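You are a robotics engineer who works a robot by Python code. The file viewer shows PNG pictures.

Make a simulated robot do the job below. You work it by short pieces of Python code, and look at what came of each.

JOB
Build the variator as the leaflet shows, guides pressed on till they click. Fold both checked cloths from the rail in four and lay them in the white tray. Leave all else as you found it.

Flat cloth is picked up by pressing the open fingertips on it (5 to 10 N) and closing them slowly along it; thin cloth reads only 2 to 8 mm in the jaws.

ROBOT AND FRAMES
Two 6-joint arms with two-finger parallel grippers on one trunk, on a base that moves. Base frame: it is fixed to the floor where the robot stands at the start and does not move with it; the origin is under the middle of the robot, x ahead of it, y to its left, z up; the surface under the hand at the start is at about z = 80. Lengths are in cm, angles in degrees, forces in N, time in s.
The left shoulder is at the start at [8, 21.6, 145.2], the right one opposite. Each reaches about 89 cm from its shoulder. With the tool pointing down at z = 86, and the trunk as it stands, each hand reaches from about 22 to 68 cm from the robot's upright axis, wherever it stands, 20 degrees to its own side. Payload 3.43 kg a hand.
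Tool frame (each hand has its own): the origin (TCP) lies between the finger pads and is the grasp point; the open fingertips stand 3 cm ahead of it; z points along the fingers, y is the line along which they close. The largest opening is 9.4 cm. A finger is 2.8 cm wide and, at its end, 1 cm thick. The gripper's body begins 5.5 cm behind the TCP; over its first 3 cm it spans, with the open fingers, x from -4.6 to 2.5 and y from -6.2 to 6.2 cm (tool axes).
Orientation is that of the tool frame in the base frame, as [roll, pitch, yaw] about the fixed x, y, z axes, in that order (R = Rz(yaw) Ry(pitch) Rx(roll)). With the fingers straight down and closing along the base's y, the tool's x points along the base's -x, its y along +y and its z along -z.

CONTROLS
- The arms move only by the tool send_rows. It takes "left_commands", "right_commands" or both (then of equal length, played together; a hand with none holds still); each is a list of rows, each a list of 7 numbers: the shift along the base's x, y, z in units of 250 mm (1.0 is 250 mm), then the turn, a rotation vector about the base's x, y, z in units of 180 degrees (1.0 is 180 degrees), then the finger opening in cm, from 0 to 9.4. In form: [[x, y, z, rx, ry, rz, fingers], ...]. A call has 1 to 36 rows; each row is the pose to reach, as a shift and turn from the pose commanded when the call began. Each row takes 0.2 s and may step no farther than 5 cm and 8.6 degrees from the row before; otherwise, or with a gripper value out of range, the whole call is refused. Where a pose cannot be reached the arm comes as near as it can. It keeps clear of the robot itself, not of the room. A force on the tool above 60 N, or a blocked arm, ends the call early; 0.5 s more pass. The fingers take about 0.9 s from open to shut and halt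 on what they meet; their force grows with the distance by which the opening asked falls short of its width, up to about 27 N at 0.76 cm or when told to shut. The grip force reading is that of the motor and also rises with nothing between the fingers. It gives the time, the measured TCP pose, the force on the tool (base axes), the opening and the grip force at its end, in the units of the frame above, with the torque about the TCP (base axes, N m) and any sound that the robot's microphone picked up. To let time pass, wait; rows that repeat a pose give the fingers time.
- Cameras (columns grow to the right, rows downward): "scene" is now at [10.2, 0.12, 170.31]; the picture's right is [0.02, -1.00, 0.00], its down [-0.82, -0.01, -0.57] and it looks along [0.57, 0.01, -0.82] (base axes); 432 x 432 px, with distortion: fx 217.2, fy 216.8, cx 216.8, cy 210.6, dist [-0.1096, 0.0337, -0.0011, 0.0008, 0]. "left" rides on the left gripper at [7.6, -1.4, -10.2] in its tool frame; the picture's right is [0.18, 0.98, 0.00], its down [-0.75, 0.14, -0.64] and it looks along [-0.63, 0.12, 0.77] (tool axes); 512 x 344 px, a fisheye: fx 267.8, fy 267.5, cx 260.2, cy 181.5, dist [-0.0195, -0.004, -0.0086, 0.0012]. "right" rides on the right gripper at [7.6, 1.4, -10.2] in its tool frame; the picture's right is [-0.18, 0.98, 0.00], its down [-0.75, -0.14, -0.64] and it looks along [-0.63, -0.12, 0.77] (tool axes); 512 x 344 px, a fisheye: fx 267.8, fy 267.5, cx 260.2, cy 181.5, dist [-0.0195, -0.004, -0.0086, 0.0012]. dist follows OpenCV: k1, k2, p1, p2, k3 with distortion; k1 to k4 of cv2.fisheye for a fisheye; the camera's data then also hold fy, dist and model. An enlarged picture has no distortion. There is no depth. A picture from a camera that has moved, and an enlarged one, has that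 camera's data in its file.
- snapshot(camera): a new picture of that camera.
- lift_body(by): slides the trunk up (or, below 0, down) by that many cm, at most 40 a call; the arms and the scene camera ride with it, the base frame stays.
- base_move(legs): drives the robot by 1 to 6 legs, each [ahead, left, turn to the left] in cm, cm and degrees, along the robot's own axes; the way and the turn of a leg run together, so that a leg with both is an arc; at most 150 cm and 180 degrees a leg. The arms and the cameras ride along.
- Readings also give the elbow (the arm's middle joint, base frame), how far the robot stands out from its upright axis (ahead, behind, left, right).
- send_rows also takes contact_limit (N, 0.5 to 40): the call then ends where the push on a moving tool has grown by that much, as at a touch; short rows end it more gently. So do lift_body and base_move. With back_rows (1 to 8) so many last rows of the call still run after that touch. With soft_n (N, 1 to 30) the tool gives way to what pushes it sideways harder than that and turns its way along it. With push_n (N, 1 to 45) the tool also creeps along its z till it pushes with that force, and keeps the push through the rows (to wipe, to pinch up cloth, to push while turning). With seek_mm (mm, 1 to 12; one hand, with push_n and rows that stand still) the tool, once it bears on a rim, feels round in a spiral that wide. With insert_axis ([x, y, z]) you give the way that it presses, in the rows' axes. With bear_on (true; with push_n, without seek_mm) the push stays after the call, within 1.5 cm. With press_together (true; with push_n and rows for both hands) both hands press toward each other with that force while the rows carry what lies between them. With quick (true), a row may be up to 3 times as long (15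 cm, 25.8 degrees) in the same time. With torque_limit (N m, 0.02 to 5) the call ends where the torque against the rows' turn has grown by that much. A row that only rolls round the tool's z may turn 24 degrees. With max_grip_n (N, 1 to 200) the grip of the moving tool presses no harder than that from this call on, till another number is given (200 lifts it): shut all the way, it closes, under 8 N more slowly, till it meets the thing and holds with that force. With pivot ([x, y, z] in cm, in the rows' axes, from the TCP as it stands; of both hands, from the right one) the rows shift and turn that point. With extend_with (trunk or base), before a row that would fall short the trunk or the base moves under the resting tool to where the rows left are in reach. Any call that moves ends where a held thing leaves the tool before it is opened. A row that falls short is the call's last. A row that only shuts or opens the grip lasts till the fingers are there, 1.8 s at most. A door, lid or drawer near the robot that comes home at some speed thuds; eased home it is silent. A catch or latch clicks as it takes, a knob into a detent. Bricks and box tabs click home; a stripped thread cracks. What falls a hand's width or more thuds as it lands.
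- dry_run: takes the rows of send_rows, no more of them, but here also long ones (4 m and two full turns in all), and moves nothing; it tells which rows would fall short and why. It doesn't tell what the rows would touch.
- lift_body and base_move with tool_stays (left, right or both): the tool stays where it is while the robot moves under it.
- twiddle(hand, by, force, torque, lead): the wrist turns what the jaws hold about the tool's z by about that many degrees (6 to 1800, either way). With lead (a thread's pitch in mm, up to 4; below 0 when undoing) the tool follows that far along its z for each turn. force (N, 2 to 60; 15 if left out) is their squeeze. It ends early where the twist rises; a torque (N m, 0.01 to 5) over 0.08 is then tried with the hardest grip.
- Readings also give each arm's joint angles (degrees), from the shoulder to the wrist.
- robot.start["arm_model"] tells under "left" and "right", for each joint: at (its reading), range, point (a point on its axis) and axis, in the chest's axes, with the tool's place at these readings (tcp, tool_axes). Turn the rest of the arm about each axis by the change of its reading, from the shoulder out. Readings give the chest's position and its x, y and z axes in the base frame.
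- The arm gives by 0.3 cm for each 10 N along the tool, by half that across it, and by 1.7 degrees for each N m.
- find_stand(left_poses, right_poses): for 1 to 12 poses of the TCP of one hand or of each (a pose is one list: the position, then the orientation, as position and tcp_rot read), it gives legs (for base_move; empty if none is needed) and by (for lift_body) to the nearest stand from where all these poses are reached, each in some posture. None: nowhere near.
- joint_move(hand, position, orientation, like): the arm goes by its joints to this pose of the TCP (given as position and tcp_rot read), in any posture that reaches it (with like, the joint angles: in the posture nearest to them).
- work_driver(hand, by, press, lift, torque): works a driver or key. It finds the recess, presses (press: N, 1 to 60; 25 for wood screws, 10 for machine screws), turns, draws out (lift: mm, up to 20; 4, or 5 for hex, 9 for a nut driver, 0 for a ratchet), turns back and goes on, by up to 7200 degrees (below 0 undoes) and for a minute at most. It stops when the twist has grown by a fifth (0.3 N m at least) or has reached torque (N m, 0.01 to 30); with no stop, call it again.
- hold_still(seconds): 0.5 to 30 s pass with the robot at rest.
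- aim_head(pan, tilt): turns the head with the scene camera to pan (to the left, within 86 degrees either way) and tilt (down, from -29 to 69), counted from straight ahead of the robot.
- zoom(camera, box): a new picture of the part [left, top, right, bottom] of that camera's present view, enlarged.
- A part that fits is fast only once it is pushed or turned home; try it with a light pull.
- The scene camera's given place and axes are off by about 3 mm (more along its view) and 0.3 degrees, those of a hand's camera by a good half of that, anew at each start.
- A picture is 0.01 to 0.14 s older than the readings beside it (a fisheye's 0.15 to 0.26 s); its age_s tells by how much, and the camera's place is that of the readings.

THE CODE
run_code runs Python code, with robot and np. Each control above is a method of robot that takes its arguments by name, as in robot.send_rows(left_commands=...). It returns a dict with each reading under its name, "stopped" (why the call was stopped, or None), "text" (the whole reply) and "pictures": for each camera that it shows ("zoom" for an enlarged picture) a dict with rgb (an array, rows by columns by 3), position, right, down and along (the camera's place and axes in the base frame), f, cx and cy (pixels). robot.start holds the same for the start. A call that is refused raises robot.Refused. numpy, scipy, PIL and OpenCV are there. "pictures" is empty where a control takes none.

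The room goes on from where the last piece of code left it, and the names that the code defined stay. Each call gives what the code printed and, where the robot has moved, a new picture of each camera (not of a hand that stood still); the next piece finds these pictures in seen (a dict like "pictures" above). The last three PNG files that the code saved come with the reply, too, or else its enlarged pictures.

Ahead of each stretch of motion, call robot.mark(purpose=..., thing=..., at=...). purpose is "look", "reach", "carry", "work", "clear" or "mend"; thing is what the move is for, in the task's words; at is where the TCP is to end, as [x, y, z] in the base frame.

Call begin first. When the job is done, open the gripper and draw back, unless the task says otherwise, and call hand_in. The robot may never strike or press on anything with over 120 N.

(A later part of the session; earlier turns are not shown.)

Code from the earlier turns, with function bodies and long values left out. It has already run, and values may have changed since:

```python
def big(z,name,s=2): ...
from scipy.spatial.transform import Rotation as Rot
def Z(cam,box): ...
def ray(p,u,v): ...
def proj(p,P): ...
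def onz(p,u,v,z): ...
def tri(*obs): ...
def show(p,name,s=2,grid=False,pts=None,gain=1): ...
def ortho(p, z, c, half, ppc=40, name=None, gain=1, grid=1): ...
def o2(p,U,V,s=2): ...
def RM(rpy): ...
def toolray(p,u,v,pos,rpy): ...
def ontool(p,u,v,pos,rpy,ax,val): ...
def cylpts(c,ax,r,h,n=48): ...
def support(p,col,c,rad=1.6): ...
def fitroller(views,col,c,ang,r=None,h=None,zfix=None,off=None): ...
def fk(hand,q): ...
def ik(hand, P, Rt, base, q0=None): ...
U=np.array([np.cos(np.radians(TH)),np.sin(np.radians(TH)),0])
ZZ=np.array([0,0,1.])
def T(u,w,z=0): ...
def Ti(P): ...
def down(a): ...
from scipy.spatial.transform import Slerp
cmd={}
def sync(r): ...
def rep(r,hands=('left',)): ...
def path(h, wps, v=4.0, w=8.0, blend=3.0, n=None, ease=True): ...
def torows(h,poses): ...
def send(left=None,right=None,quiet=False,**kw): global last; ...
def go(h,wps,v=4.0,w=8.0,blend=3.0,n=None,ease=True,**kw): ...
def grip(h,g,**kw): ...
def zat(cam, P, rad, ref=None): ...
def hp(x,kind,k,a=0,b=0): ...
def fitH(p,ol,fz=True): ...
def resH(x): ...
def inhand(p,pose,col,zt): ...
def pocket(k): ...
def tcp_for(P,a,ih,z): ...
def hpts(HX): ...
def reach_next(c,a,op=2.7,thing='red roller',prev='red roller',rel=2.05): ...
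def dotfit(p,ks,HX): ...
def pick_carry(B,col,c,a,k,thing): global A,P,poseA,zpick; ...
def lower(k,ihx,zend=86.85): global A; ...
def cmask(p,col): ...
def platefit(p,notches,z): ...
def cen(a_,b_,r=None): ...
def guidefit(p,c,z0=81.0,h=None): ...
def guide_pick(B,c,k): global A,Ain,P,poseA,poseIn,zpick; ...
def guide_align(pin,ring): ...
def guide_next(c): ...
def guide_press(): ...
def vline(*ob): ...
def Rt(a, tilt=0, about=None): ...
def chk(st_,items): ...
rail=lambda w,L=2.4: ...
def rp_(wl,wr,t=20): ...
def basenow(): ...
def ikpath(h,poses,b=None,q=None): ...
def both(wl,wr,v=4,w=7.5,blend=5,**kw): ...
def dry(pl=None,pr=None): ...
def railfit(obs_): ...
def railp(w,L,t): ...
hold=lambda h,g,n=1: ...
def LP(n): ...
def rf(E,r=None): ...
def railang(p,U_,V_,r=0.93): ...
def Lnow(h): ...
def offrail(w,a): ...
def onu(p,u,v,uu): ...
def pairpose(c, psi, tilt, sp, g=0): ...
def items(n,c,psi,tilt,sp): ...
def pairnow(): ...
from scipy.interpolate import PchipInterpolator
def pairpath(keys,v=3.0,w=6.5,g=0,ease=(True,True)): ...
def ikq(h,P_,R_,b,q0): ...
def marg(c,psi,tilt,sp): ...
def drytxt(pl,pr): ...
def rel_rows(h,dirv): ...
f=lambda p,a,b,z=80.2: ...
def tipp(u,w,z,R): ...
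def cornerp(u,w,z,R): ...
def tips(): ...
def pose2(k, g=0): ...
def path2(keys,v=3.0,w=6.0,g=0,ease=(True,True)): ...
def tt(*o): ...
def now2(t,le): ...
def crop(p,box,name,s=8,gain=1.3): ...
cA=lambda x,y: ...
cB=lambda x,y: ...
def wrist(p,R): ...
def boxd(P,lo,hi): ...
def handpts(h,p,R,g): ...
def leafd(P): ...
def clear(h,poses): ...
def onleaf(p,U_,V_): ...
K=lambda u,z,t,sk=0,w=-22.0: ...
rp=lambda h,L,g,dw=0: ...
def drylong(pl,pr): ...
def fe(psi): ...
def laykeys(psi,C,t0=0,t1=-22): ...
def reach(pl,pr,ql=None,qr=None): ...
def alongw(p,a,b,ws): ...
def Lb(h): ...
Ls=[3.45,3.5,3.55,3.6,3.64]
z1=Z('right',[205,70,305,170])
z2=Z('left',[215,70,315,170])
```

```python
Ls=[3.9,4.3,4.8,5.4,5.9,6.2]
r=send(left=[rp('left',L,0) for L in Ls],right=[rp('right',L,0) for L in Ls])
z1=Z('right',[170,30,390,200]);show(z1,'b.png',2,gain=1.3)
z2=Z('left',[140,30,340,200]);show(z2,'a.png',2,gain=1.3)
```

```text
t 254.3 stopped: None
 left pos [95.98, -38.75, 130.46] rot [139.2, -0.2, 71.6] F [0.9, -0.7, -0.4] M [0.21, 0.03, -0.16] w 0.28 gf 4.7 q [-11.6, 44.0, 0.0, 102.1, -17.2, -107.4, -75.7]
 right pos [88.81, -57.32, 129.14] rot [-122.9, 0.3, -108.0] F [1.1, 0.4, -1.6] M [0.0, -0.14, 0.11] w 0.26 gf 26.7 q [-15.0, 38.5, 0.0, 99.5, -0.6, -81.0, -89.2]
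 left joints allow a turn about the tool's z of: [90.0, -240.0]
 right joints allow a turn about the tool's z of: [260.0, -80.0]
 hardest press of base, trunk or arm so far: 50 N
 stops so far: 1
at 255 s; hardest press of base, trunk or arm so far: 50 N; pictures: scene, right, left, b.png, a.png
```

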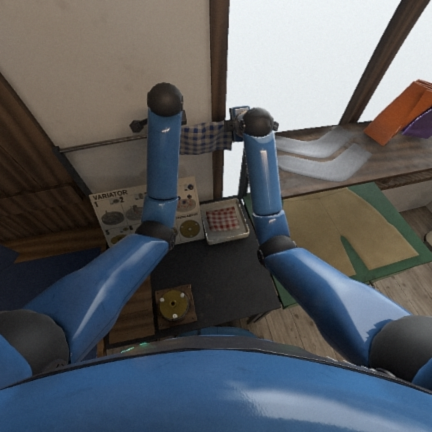

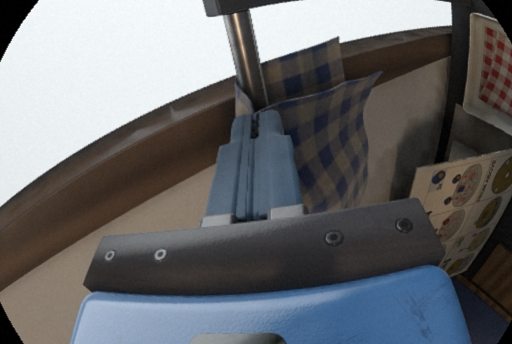

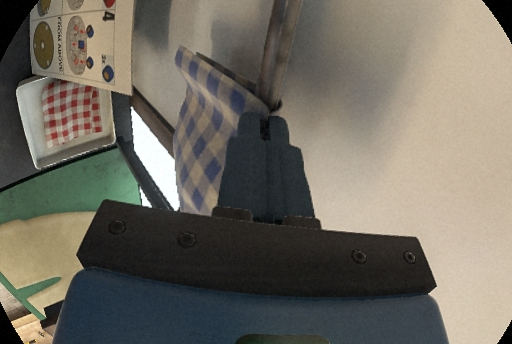

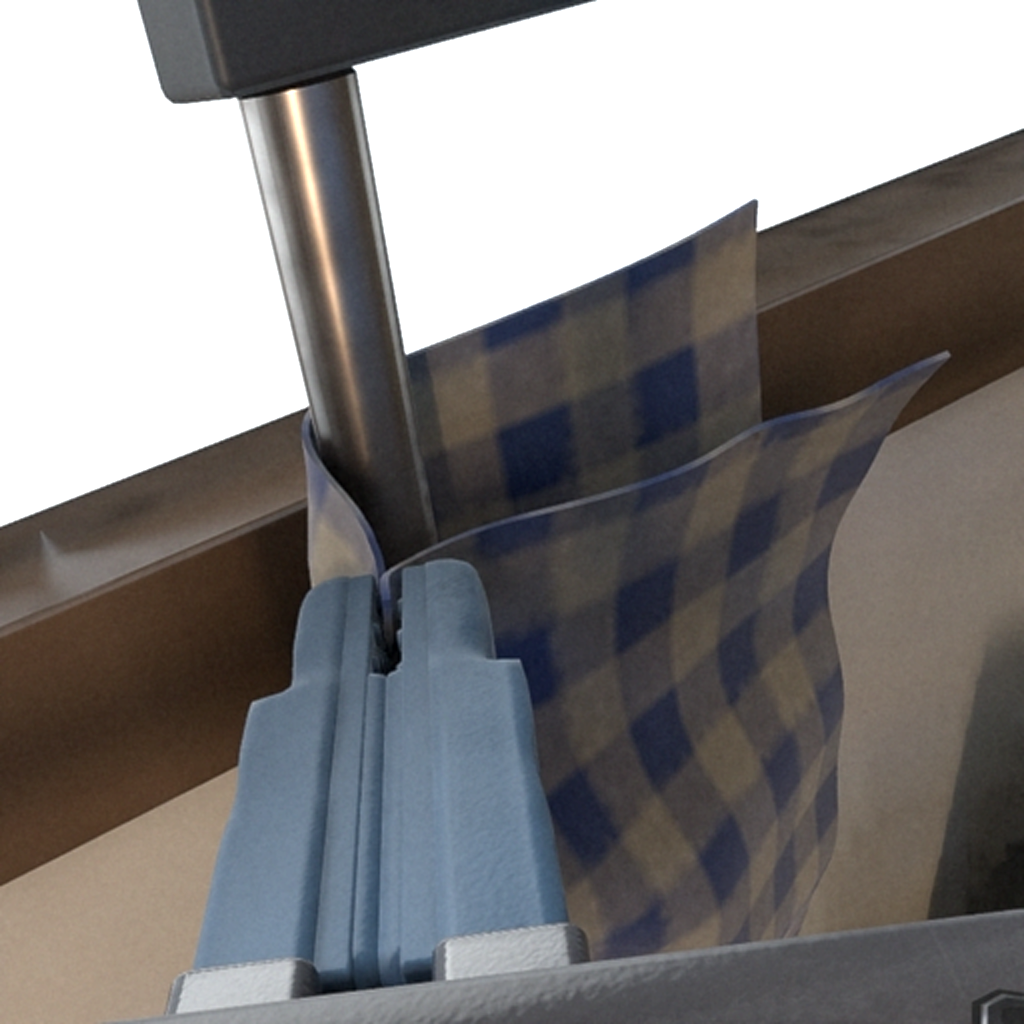

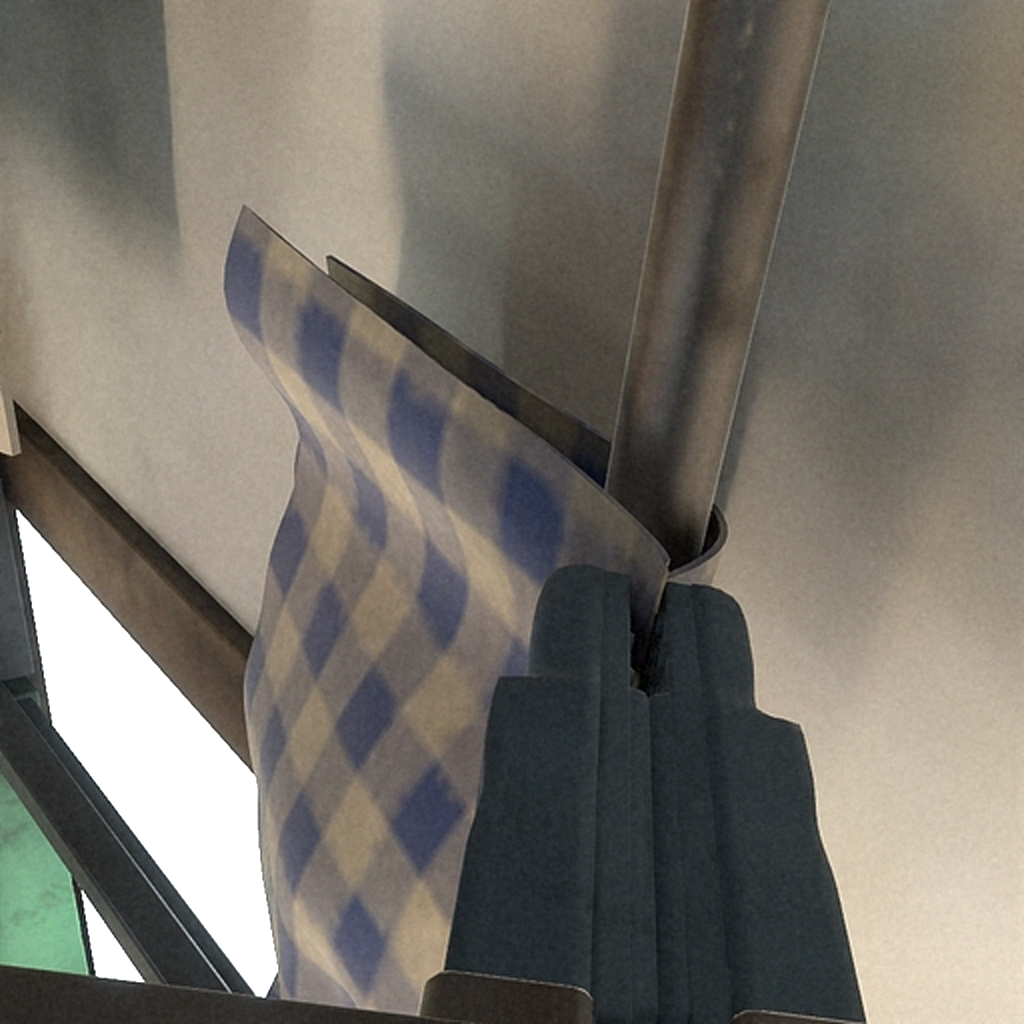

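```python
SPB=20.6
def pk(c,t,sp): return pairpose(c,0,t,sp)
kk=[((99.0,-16.6,132.4),49,20.3),((90,-15.3,127.5),50,SPB),((76,-14.8,110),35,SPB),((63,-17.3,98.5),14,SPB),((60.8,-18,95.6),8,SPB)]
wl=[pk(*k)[0] for k in kk];wr=[pk(*k)[1] for k in kk]
n=26
bl=path('left',wl,blend=5,n=n,v=3,w=6);br=path('right',wr,blend=5,n=n,v=3,w=6)
# same timing for both hands: first leg by itself, the rest as a pair
p1l=[(cmd['left']['p']+(wl[0][0]-cmd['left']['p'])*s,Slerp([0,1],Rot.from_matrix([cmd['left']['R'],wl[0][1]]))(s).as_matrix(),0) for s in (.12,.35,.66,1)]
p1r=[(cmd['right']['p']+(wr[0][0]-cmd['right']['p'])*s,Slerp([0,1],Rot.from_matrix([cmd['right']['R'],wr[0][1]]))(s).as_matrix(),0) for s in (.12,.35,.66,1)]
ql,qr=pairpath([[*k[0],0,k[1],k[2]] for k in kk],v=2.8,w=5,ease=(False,True))
bl,br=p1l+ql,p1r+qr
print(len(bl),drytxt(bl,br));clear('left',bl);clear('right',br)
print([round(float(np.linalg.norm((a[0]+a[1][:,2]*3)-(b[0]+b[1][:,2]*3))),2) for a,b in zip(bl,br)][:8])
print([round(float(np.linalg.norm(bl[i+1][0]-bl[i][0])),1) for i in range(len(bl)-1)])
```

```text
24 every row is in reach
left {'rail': (3.1, 0, 30)}
right {'post': (4.1, 0, 44), 'rail': (3.1, 0, 30)}
[19.92, 20.02, 20.15, 20.3, 20.41, 20.51, 20.58, 20.6]
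[1.8, 2.4, 2.6, 2.8, 2.8, 2.8, 2.8, 2.8, 2.8, 2.8, 2.8, 2.8, 2.8, 2.8, 2.8, 2.8, 2.8, 2.8, 2.8, 2.8, 2.8, 1.7, 0.7]
at 255 s; hardest press of base, trunk or arm so far: 50 N; pictures: scene
```

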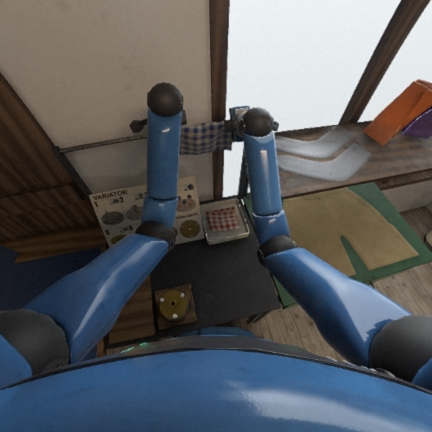

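```python
robot.mark(purpose='carry',thing='blue checked cloth',at=[float(x) for x in pairpose((76.5,-18,81),0,-22,SPB)[0][0]])
r=send(left=bl,right=br)
z1=robot.snapshot(camera='right')['pictures']['right'];show(z1,'b.png',2,gain=1.2)
z2=robot.snapshot(camera='left')['pictures']['left'];show(z2,'a.png',2,gain=1.3)
z3=zat('scene',T(62,-18,88),17);show(z3,'c.png',2,gain=1.5)
```

```text
t 261.3 stopped: None
 left pos [54.81, -26.23, 98.52] rot [172.1, 0.0, 71.8] F [-0.1, 0.4, -0.3] M [0.04, -0.13, -0.14] w 0.28 gf 4.5 q [-48.4, -15.0, 0.0, 129.1, -7.4, -110.3, -30.6]
 right pos [48.53, -45.84, 98.58] rot [-171.9, 0.2, -108.4] F [0.3, 0.7, 0.3] M [-0.26, 0.06, -0.01] w 0.24 gf 26.7 q [-12.2, -19.7, 0.0, 132.8, 0.4, -105.0, -91.4]
 left joints allow a turn about the tool's z of: [140.0, -200.0]
 right joints allow a turn about the tool's z of: [260.0, -80.0]
 hardest press of base, trunk or arm so far: 50 N
 stops so far: 1
at 262 s; hardest press of base, trunk or arm so far: 50 N; pictures: scene, right, left, b.png, a.png, c.png
```

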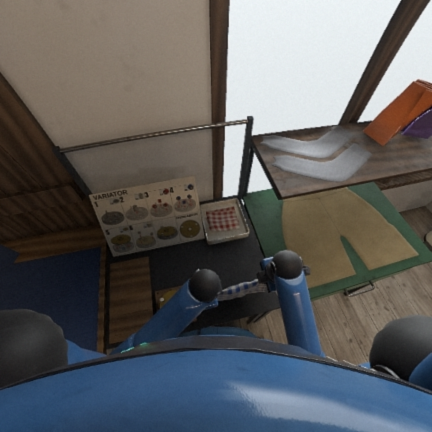

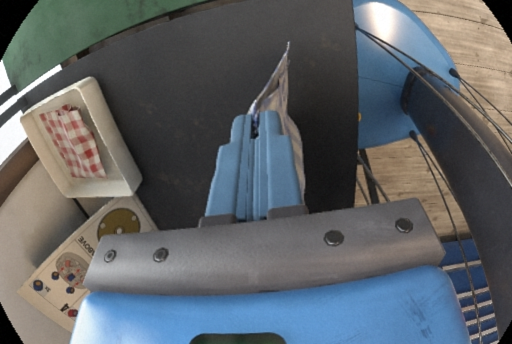

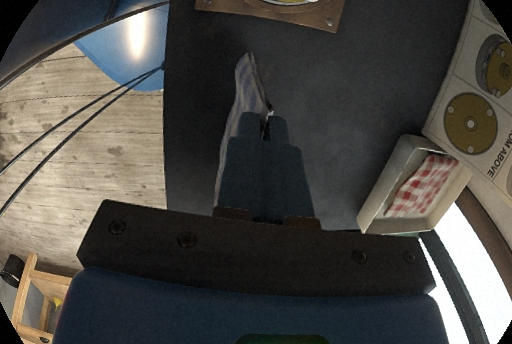

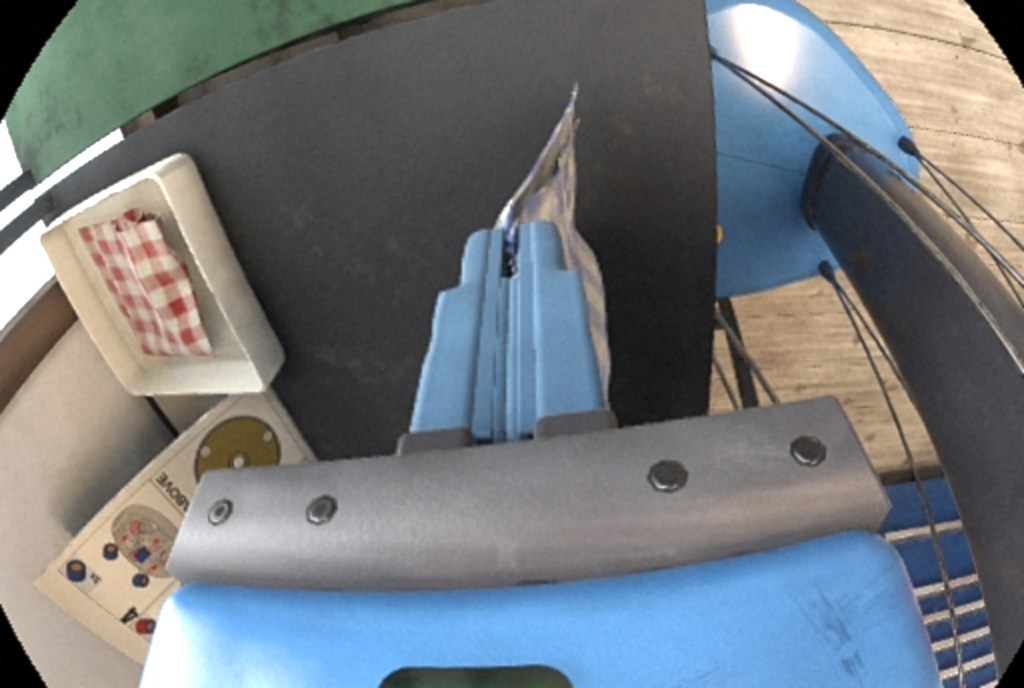

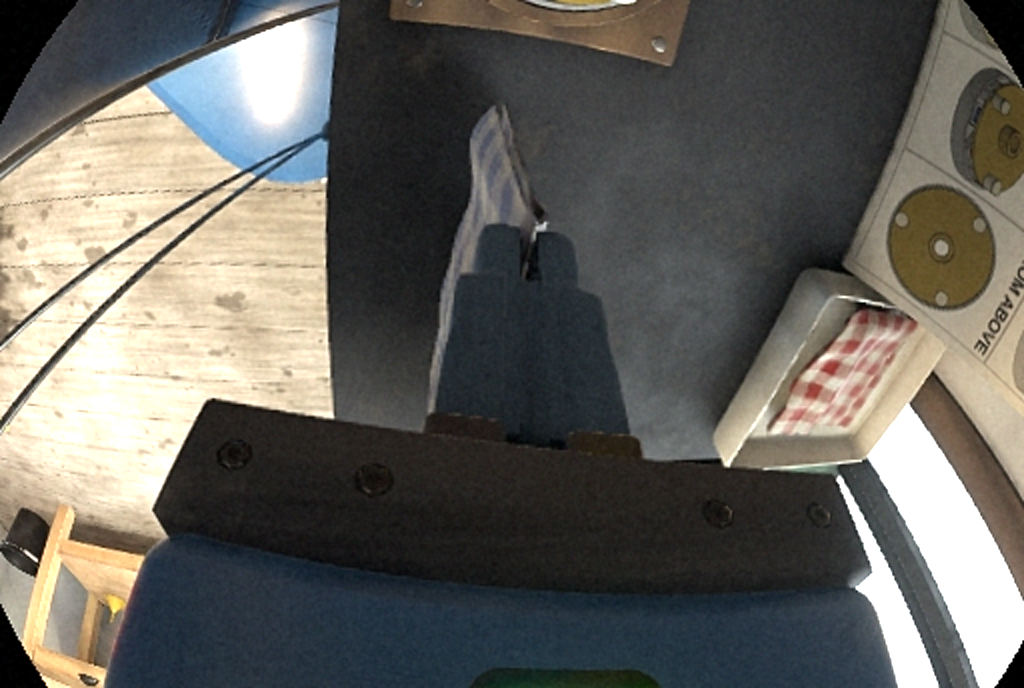

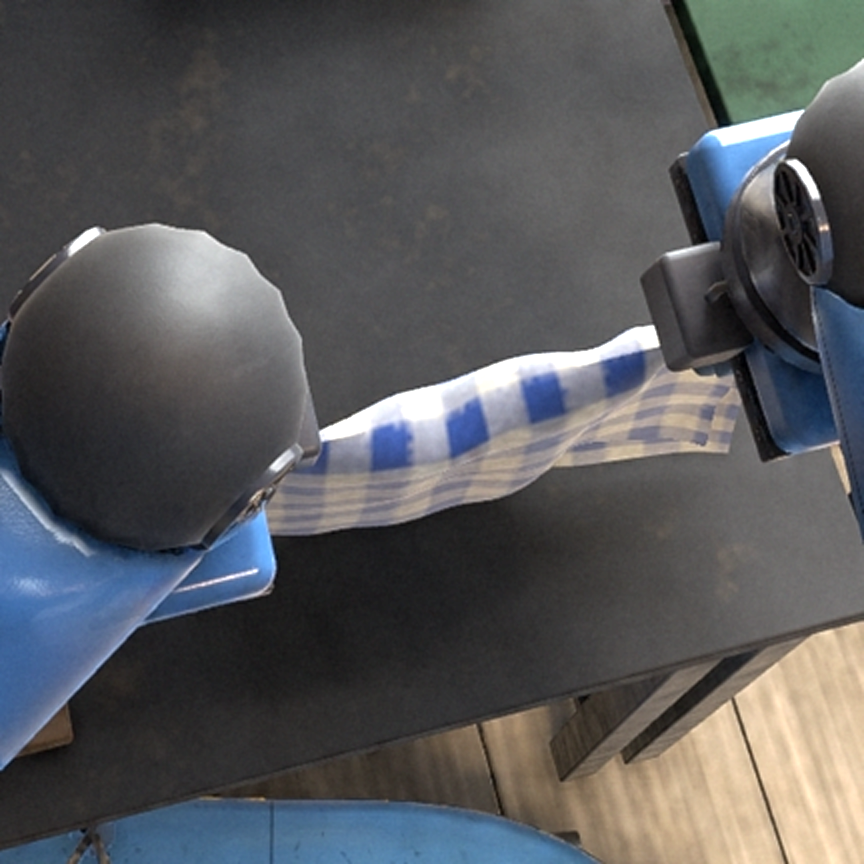

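```python
z1=Z('right',[235,25,325,125]);show(z1,'b.png',2,gain=1.2)
z2=Z('left',[210,35,300,135]);show(z2,'a.png',2,gain=1.5)
z3=zat('scene',T(60.5,-25,84),6);show(z3,'c.png',2,gain=1.4)
```

```text
at 262 s; hardest press of base, trunk or arm so far: 50 N; pictures: b.png, a.png, c.png
```

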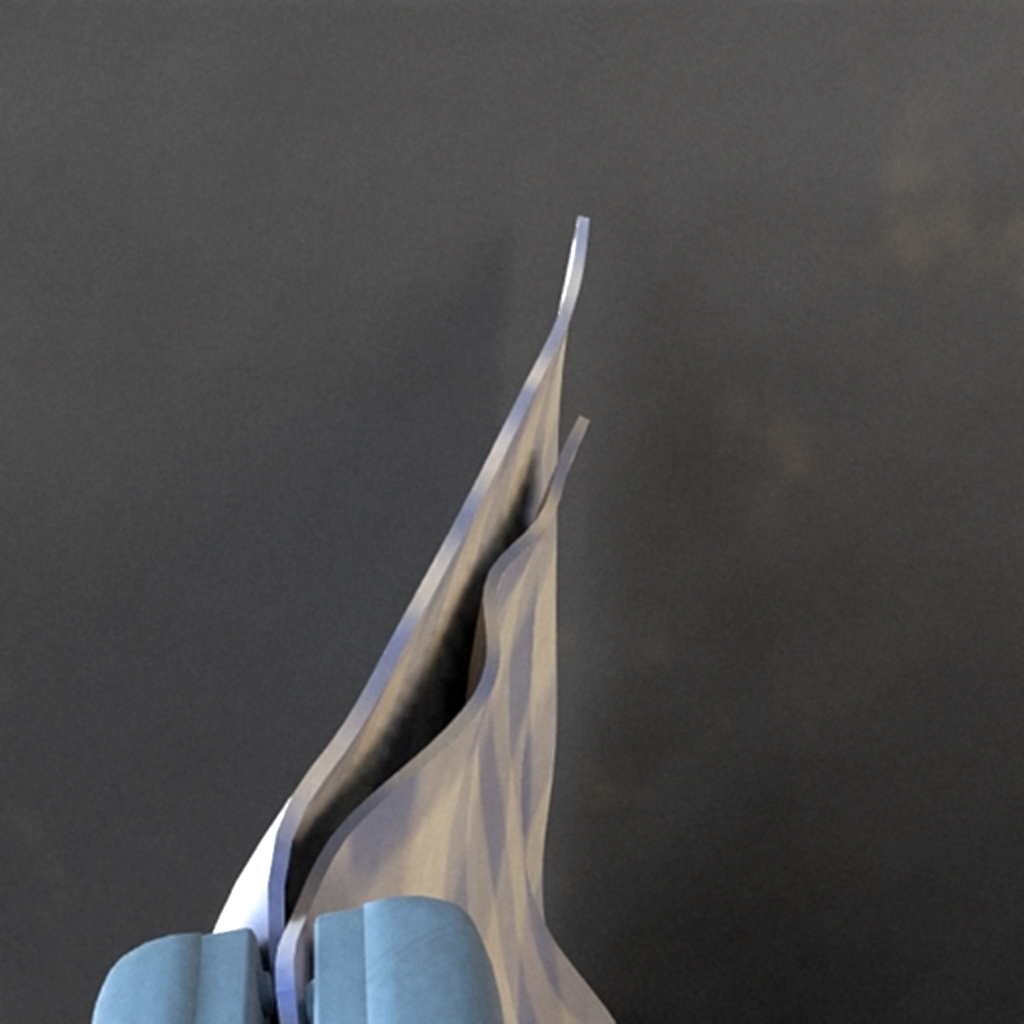

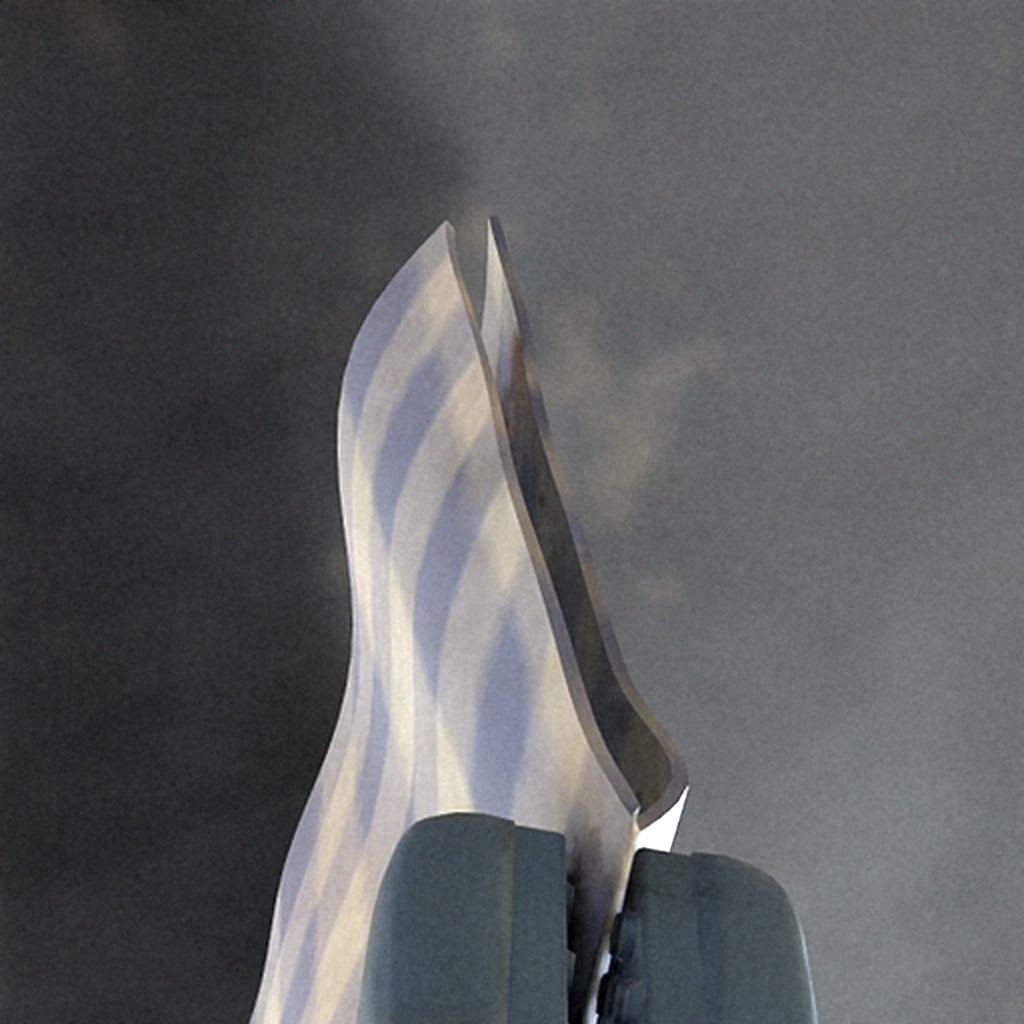

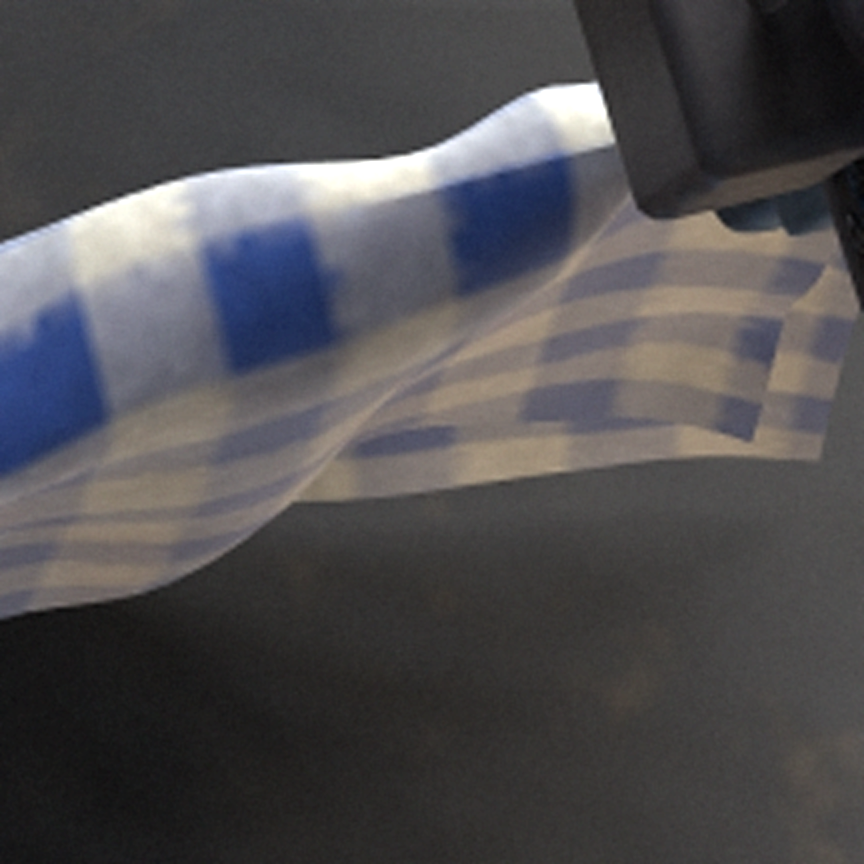

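```python
ks=[[60.8,-18,95.6,0,8,SPB],[62.8,-18,93.9,0,6,SPB],[69.8,-18,87.0,0,-10,SPB],[76.0,-18,81.1,0,-28,SPB]]
bl,br=pairpath(ks,v=1.5,w=4);print(len(bl),drytxt(bl,br));clear('left',bl);clear('right',br)
r=send(left=bl,right=br)
z1=robot.snapshot(camera='right')['pictures']['right'];show(z1,'b.png',2,gain=1.2)
z2=robot.snapshot(camera='left')['pictures']['left'];show(z2,'a.png',2,gain=1.3)
z3=zat('scene',T(68,-18,80),17);show(z3,'c.png',2,gain=1.5)
```

```text
18 every row is in reach
left {'leaflet': (5.9, 17, 14), 'rim': (3.1, 17, 14), 'jig': (4.1, 10, 52), 'bench': (0.8, 17, 31)}
right {'shelf': (5.8, 10, 0), 'rim': (2.0, 17, 6), 'bench': (0.8, 17, 38)}
t 265.8 stopped: None
 left pos [71.01, -31.54, 83.7] rot [-152.1, 0.1, 71.8] F [1.1, 1.4, 4.0] M [-0.23, -0.21, 0.04] w 0.28 gf 4.7 q [-14.2, 20.8, 0.0, 56.1, 13.1, -101.6, -62.2]
 right pos [64.73, -51.18, 83.74] rot [151.8, 0.3, -108.4] F [1.0, 0.0, -0.2] M [0.11, 0.06, 0.23] w 0.24 gf 27.1 q [-13.1, 34.9, 0.0, 32.1, -0.1, -95.2, -90.7]
 left joints allow a turn about the tool's z of: [110.0, -230.0]
 right joints allow a turn about the tool's z of: [260.0, -80.0]
 hardest press of base, trunk or arm so far: 50 N
 stops so far: 1
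at 266 s; hardest press of base, trunk or arm so far: 50 N; pictures: scene, right, left, b.png, a.png, c.png
```

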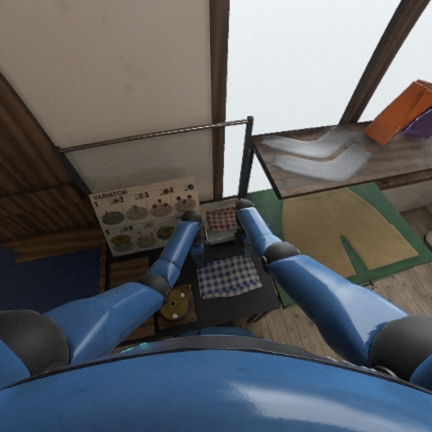

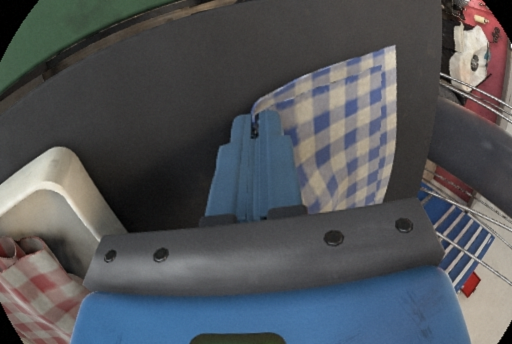

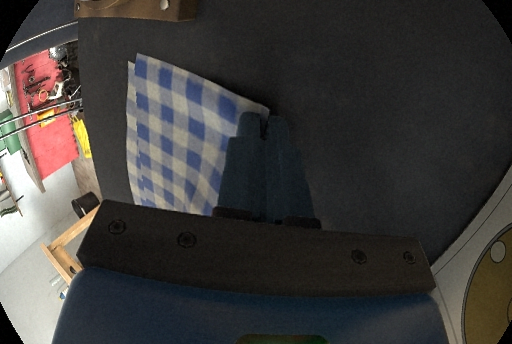

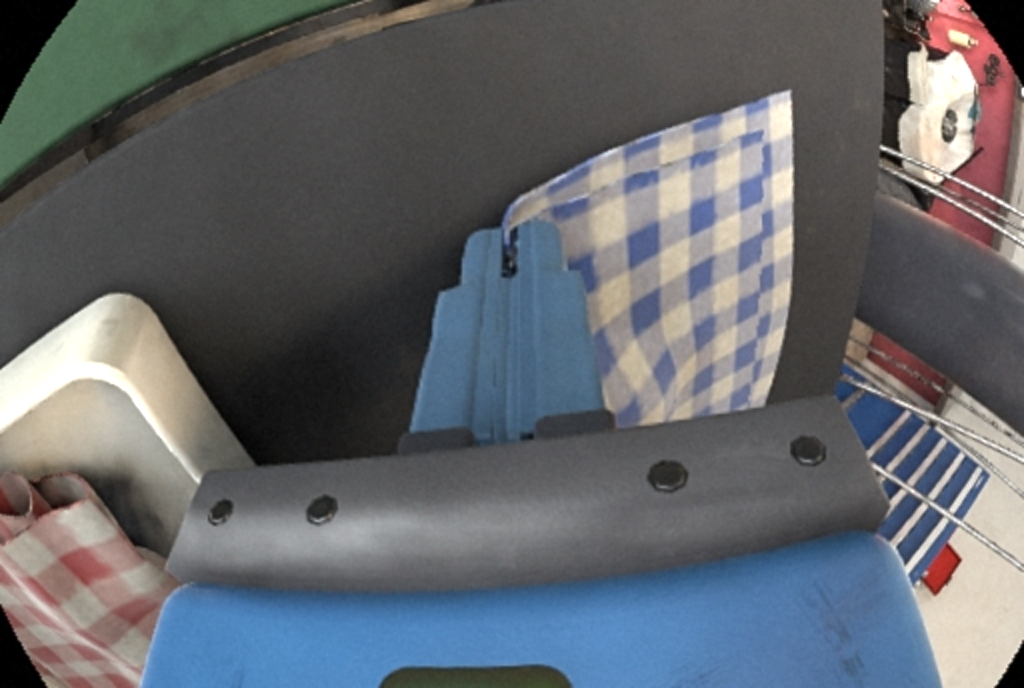

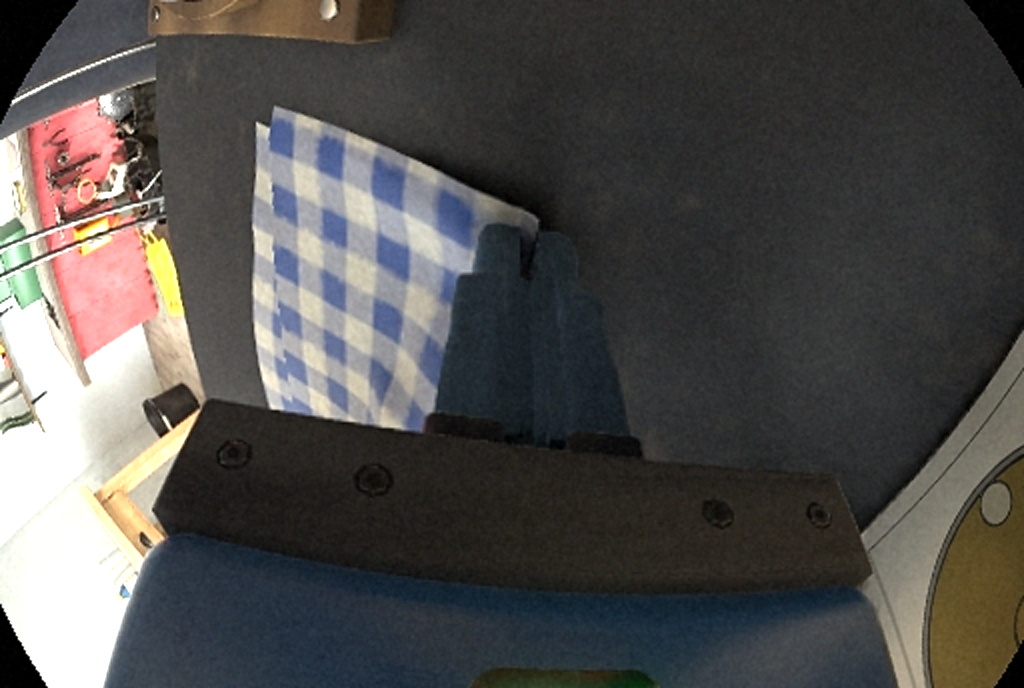

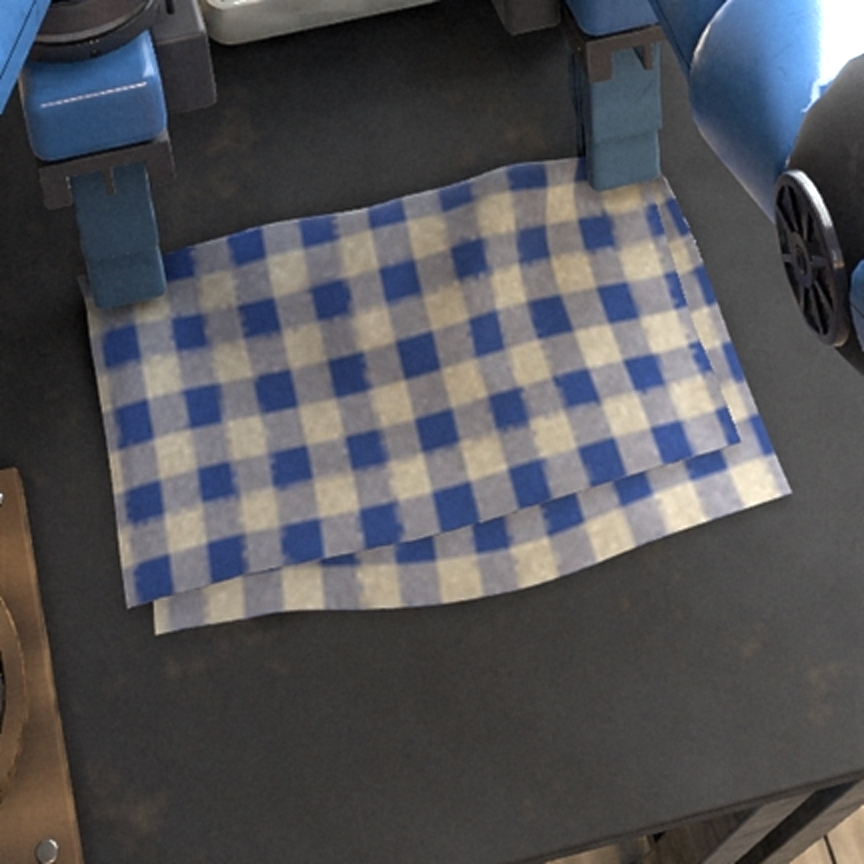

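```python
print('corners',f(z3,128,607,80.3),f(z3,156,634,80.1),f(z3,739,441,80.3),f(z3,791,493,80.1),'mid',f(z3,480,523,80.3),f(z3,490,596,80.1))
def pose3(k,g=0):
    # u,w,z (middle between the tips), psi, tilt, spacing, skew, right hand's lean, right tip higher by
    u,w,z,psi,t,sp,sk,le,dz=k
    Y=Rot.from_rotvec(-ZZ*np.radians(psi)).as_matrix();C=T(u,w,z);out=[]
    for p,R,_ in pose2([u,w,z,t,sp,sk,le,dz],g): out.append((C+Y@(p-C),Y@R,g))
    return out
def path3(keys,v=3.0,w=6.0,g=0,ease=(True,True)):
    K_=np.array(keys,float)
    def cost(a,b):
        return max(max(np.linalg.norm(x[0]-y[0])/v,np.degrees(Rot.from_matrix(x[1]@y[1].T).magnitude())/w) for x,y in zip(pose3(a),pose3(b)))
    s=np.r_[0,np.cumsum([cost(K_[i],K_[i+1]) for i in range(len(K_)-1)])];F=PchipInterpolator(s,K_)
    D=F(np.linspace(0,s[-1],120));c=np.r_[0,np.cumsum([cost(D[i],D[i+1]) for i in range(119)])]
    n=int(np.ceil(c[-1]+1.1*sum(ease)));wt=np.ones(n)
    if ease[0] and n>4: wt[:2]=[.3,.7]
    if ease[1] and n>4: wt[-2:]=[.6,.25]
    t_=np.cumsum(wt)/wt.sum()*c[-1];Q=np.stack([np.interp(t_,c,D[:,k]) for k in range(K_.shape[1])],1)
    P2=[pose3(q,g) for q in Q];return [p[0] for p in P2],[p[1] for p in P2]
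rl,rr_=rel_rows('left',U*.6),rel_rows('right',U*.6)
kr=[76.6,-18,83.3,0,-28,SPB,0,0,0];kH=[68.6,-19,84.0,90,0,12.4,0,7,0]
ql,qr=path3([kr,[73.5,-18.3,87,35,-14,16.5,0,2,0],kH],v=3.5,w=7.5,g=4.6,ease=(False,True))
bl,br=rl+ql,rr_+qr;print(len(bl),drytxt(bl,br));clear('left',bl);clear('right',br)
k_lift=[[68.6,-19,80.3,90,0,12.4,0,7,0],[69.3,-19,88,90,2,12.4,0,7,0],[71.5,-19,94,82,6,12.4,0,6,0],[77,-19,97.5,45,13,12.4,0,4,0],[86,-20,97.8,8,25,12.4,0,3,0],[95,-21.5,97.3,0,38,12.4,0,3,0]]
cl,cr=path3(k_lift,v=4,w=12);print(len(cl),drytxt([bl[10],bl[-1]]+cl,[br[10],br[-1]]+cr));clear('left',cl);clear('right',cr)
```

```text
corners [63.74 -5.23 80.3 ] [62.62 -6.07 80.1 ] [ 64.51 -29.52  80.3 ] [ 62.23 -30.88  80.1 ] mid [ 63.76 -18.87  80.3 ] [ 61.16 -18.56  80.1 ]
18 every row is in reach
left {'leaflet': (5.9, 1, 14), 'rim': (3.2, 0, 14), 'bench': (0.3, 0, 31)}
right {'shelf': (4.5, 6, 0), 'rim': (2.2, 0, 6), 'bench': (0.3, 0, 38)}
15 every row is in reach
left {'leaflet': (3.4, 14, 45), 'bench': (1.4, 0, 30)}
right {'shelf': (2.2, 11, 3), 'bench': (1.2, 0, 44)}
at 266 s; hardest press of base, trunk or arm so far: 50 N; pictures: scene
```

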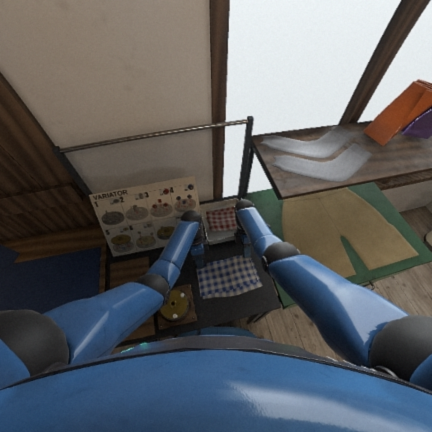

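```python
for L_ in (bl,br):
    L_[0]=(L_[0][0]+ZZ*.15,L_[0][1],2.0);L_[1]=(L_[1][0]+ZZ*.2,L_[1][1],2.4)
robot.mark(purpose='reach',thing='blue checked cloth',at=[float(x) for x in pose3([68.6,-19,80.3,90,0,12.4,0,7,0])[0][0]])
r=send(left=bl,right=br)
z1=robot.snapshot(camera='right')['pictures']['right'];z2=robot.snapshot(camera='left')['pictures']['left']
pts=[T(u,-19+s*2.3,80.2) for u in (61,63.8,73.4,76.2) for s in (1,-1)]
show(z1,'b.png',2,gain=1.1,pts=pts);show(z2,'a.png',2,gain=1.2,pts=pts)
z3=zat('scene',T(68,-18,80),17);show(z3,'c.png',2,gain=1.5)
```

```text
t 269.9 stopped: None
 left pos [64.88, -41.47, 86.87] rot [-179.7, 0.0, -18.5] F [-0.4, 1.0, 0.8] M [0.06, -0.21, -0.08] w 4.58 gf 0.0 q [-35.4, 13.6, 0.0, 76.8, -0.2, -90.6, -130.9]
 right pos [53.0, -37.54, 86.95] rot [-180.0, 7.2, 161.5] F [-0.5, -0.1, -0.1] M [0.19, -0.09, 0.14] w 4.56 gf 0.0 q [-33.9, -16.0, 0.0, 109.0, -2.5, -86.2, 20.3]
 left joints allow a turn about the tool's z of: [40.0, -300.0]
 right joints allow a turn about the tool's z of: [150.0, -190.0]
 hardest press of base, trunk or arm so far: 50 N
 stops so far: 1
at 270 s; hardest press of base, trunk or arm so far: 50 N; pictures: scene, right, left, b.png, a.png, c.png
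```

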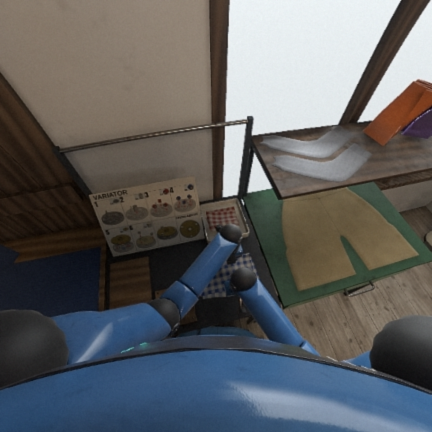

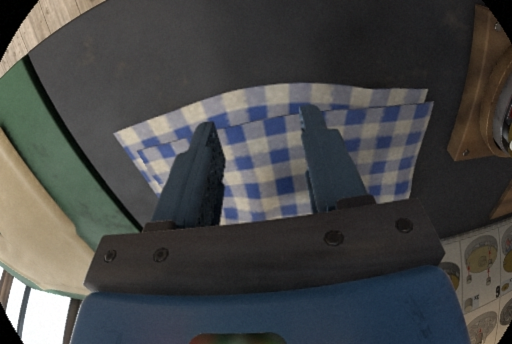

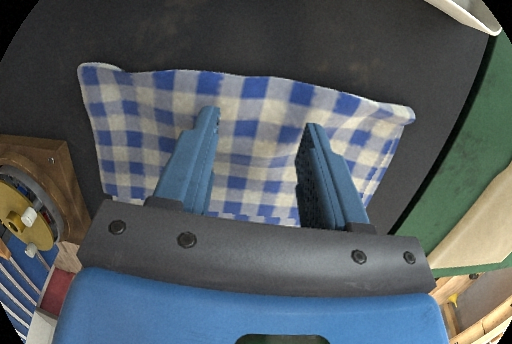

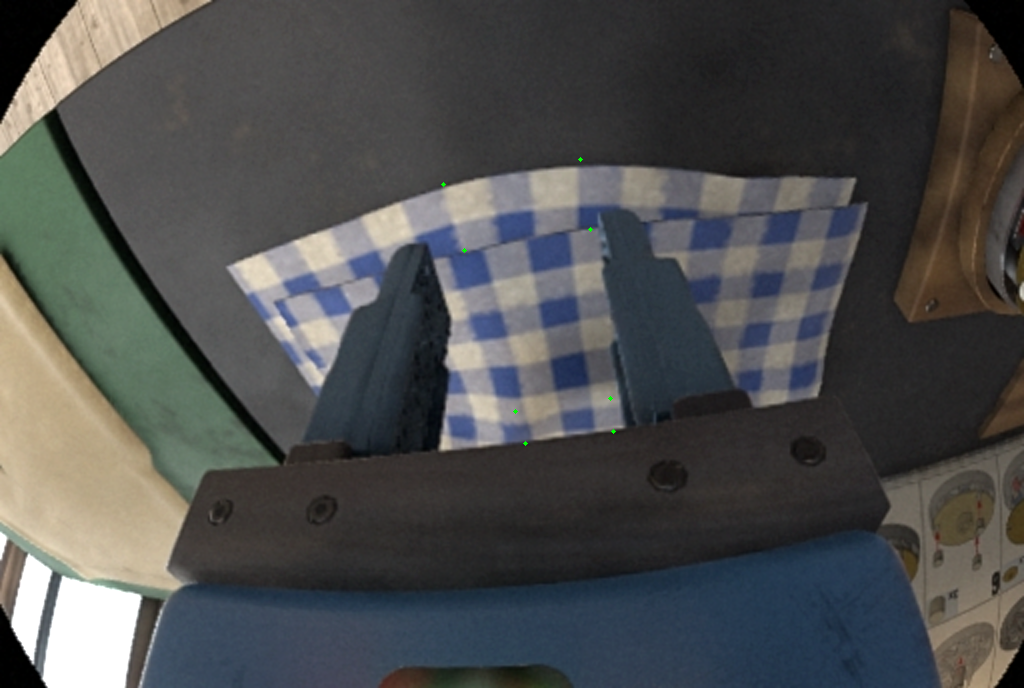

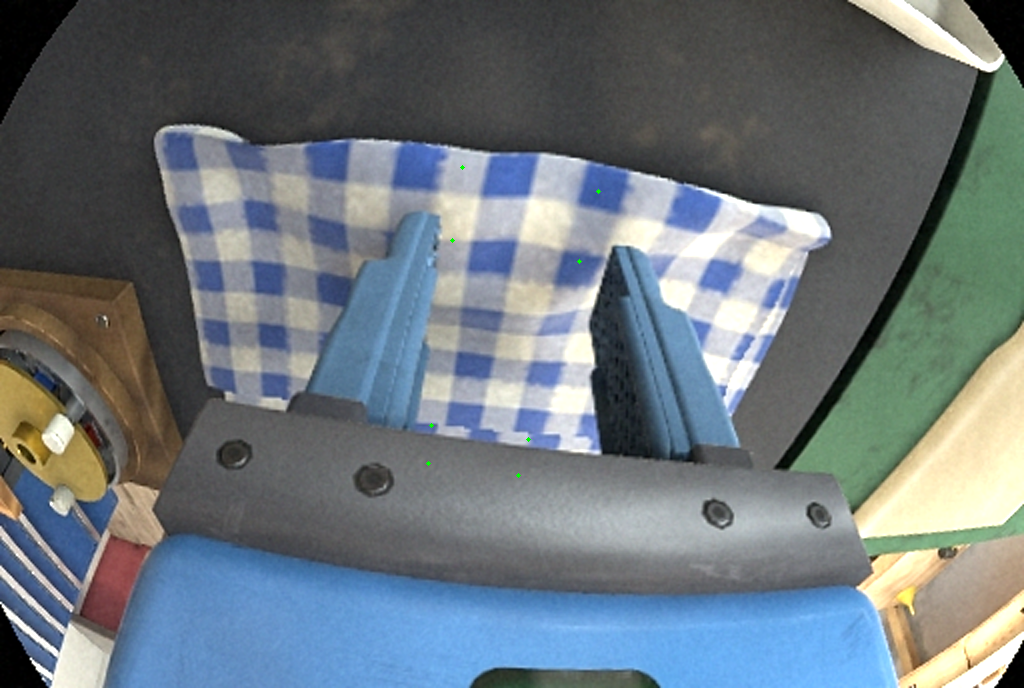

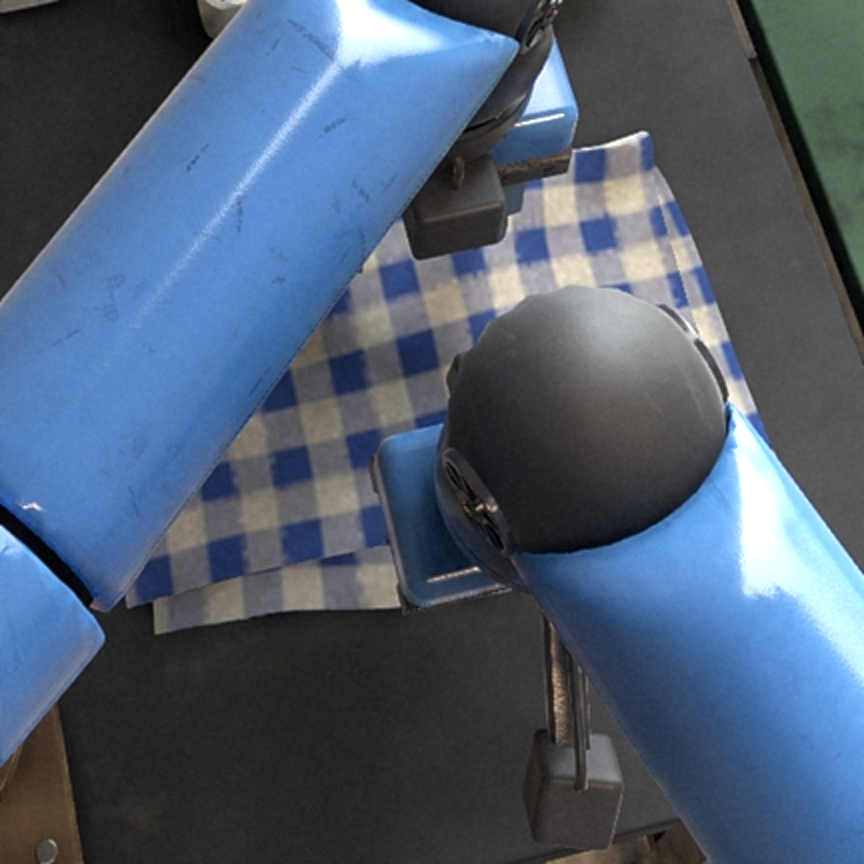

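```python
kP=[69.4,-18.9,80.05,90,0,12.6,0,7,0.07]
bl,br=path3([kH,[69.3,-18.9,82,90,0,12.55,0,7,0.05],kP],v=1.0,w=6,g=4.6);print(len(bl))
r=send(left=bl,right=br)
z1=Z('right',[130,40,390,240]);show(z1,'b.png',2,gain=1.1)
z2=Z('left',[130,40,390,240]);show(z2,'a.png',2,gain=1.1)
```

```text
7
t 271.6 stopped: None
 left pos [65.75, -41.66, 83.2] rot [-179.8, -0.1, -18.4] F [0.8, 2.2, 6.1] M [-0.07, -0.09, -0.09] w 4.58 gf 0.1 q [-34.4, 15.9, 0.0, 66.8, -0.2, -82.8, -131.9]
 right pos [53.69, -37.63, 83.3] rot [-180.0, 7.3, 161.6] F [-0.9, -2.6, 6.8] M [0.01, 0.05, 0.07] w 4.56 gf 0.1 q [-33.5, -14.2, 0.0, 100.8, -2.5, -79.8, 20.1]
 left joints allow a turn about the tool's z of: [40.0, -300.0]
 right joints allow a turn about the tool's z of: [150.0, -190.0]
 hardest press of base, trunk or arm so far: 50 N
 stops so far: 1
at 272 s; hardest press of base, trunk or arm so far: 50 N; pictures: scene, right, left, b.png, a.png
```

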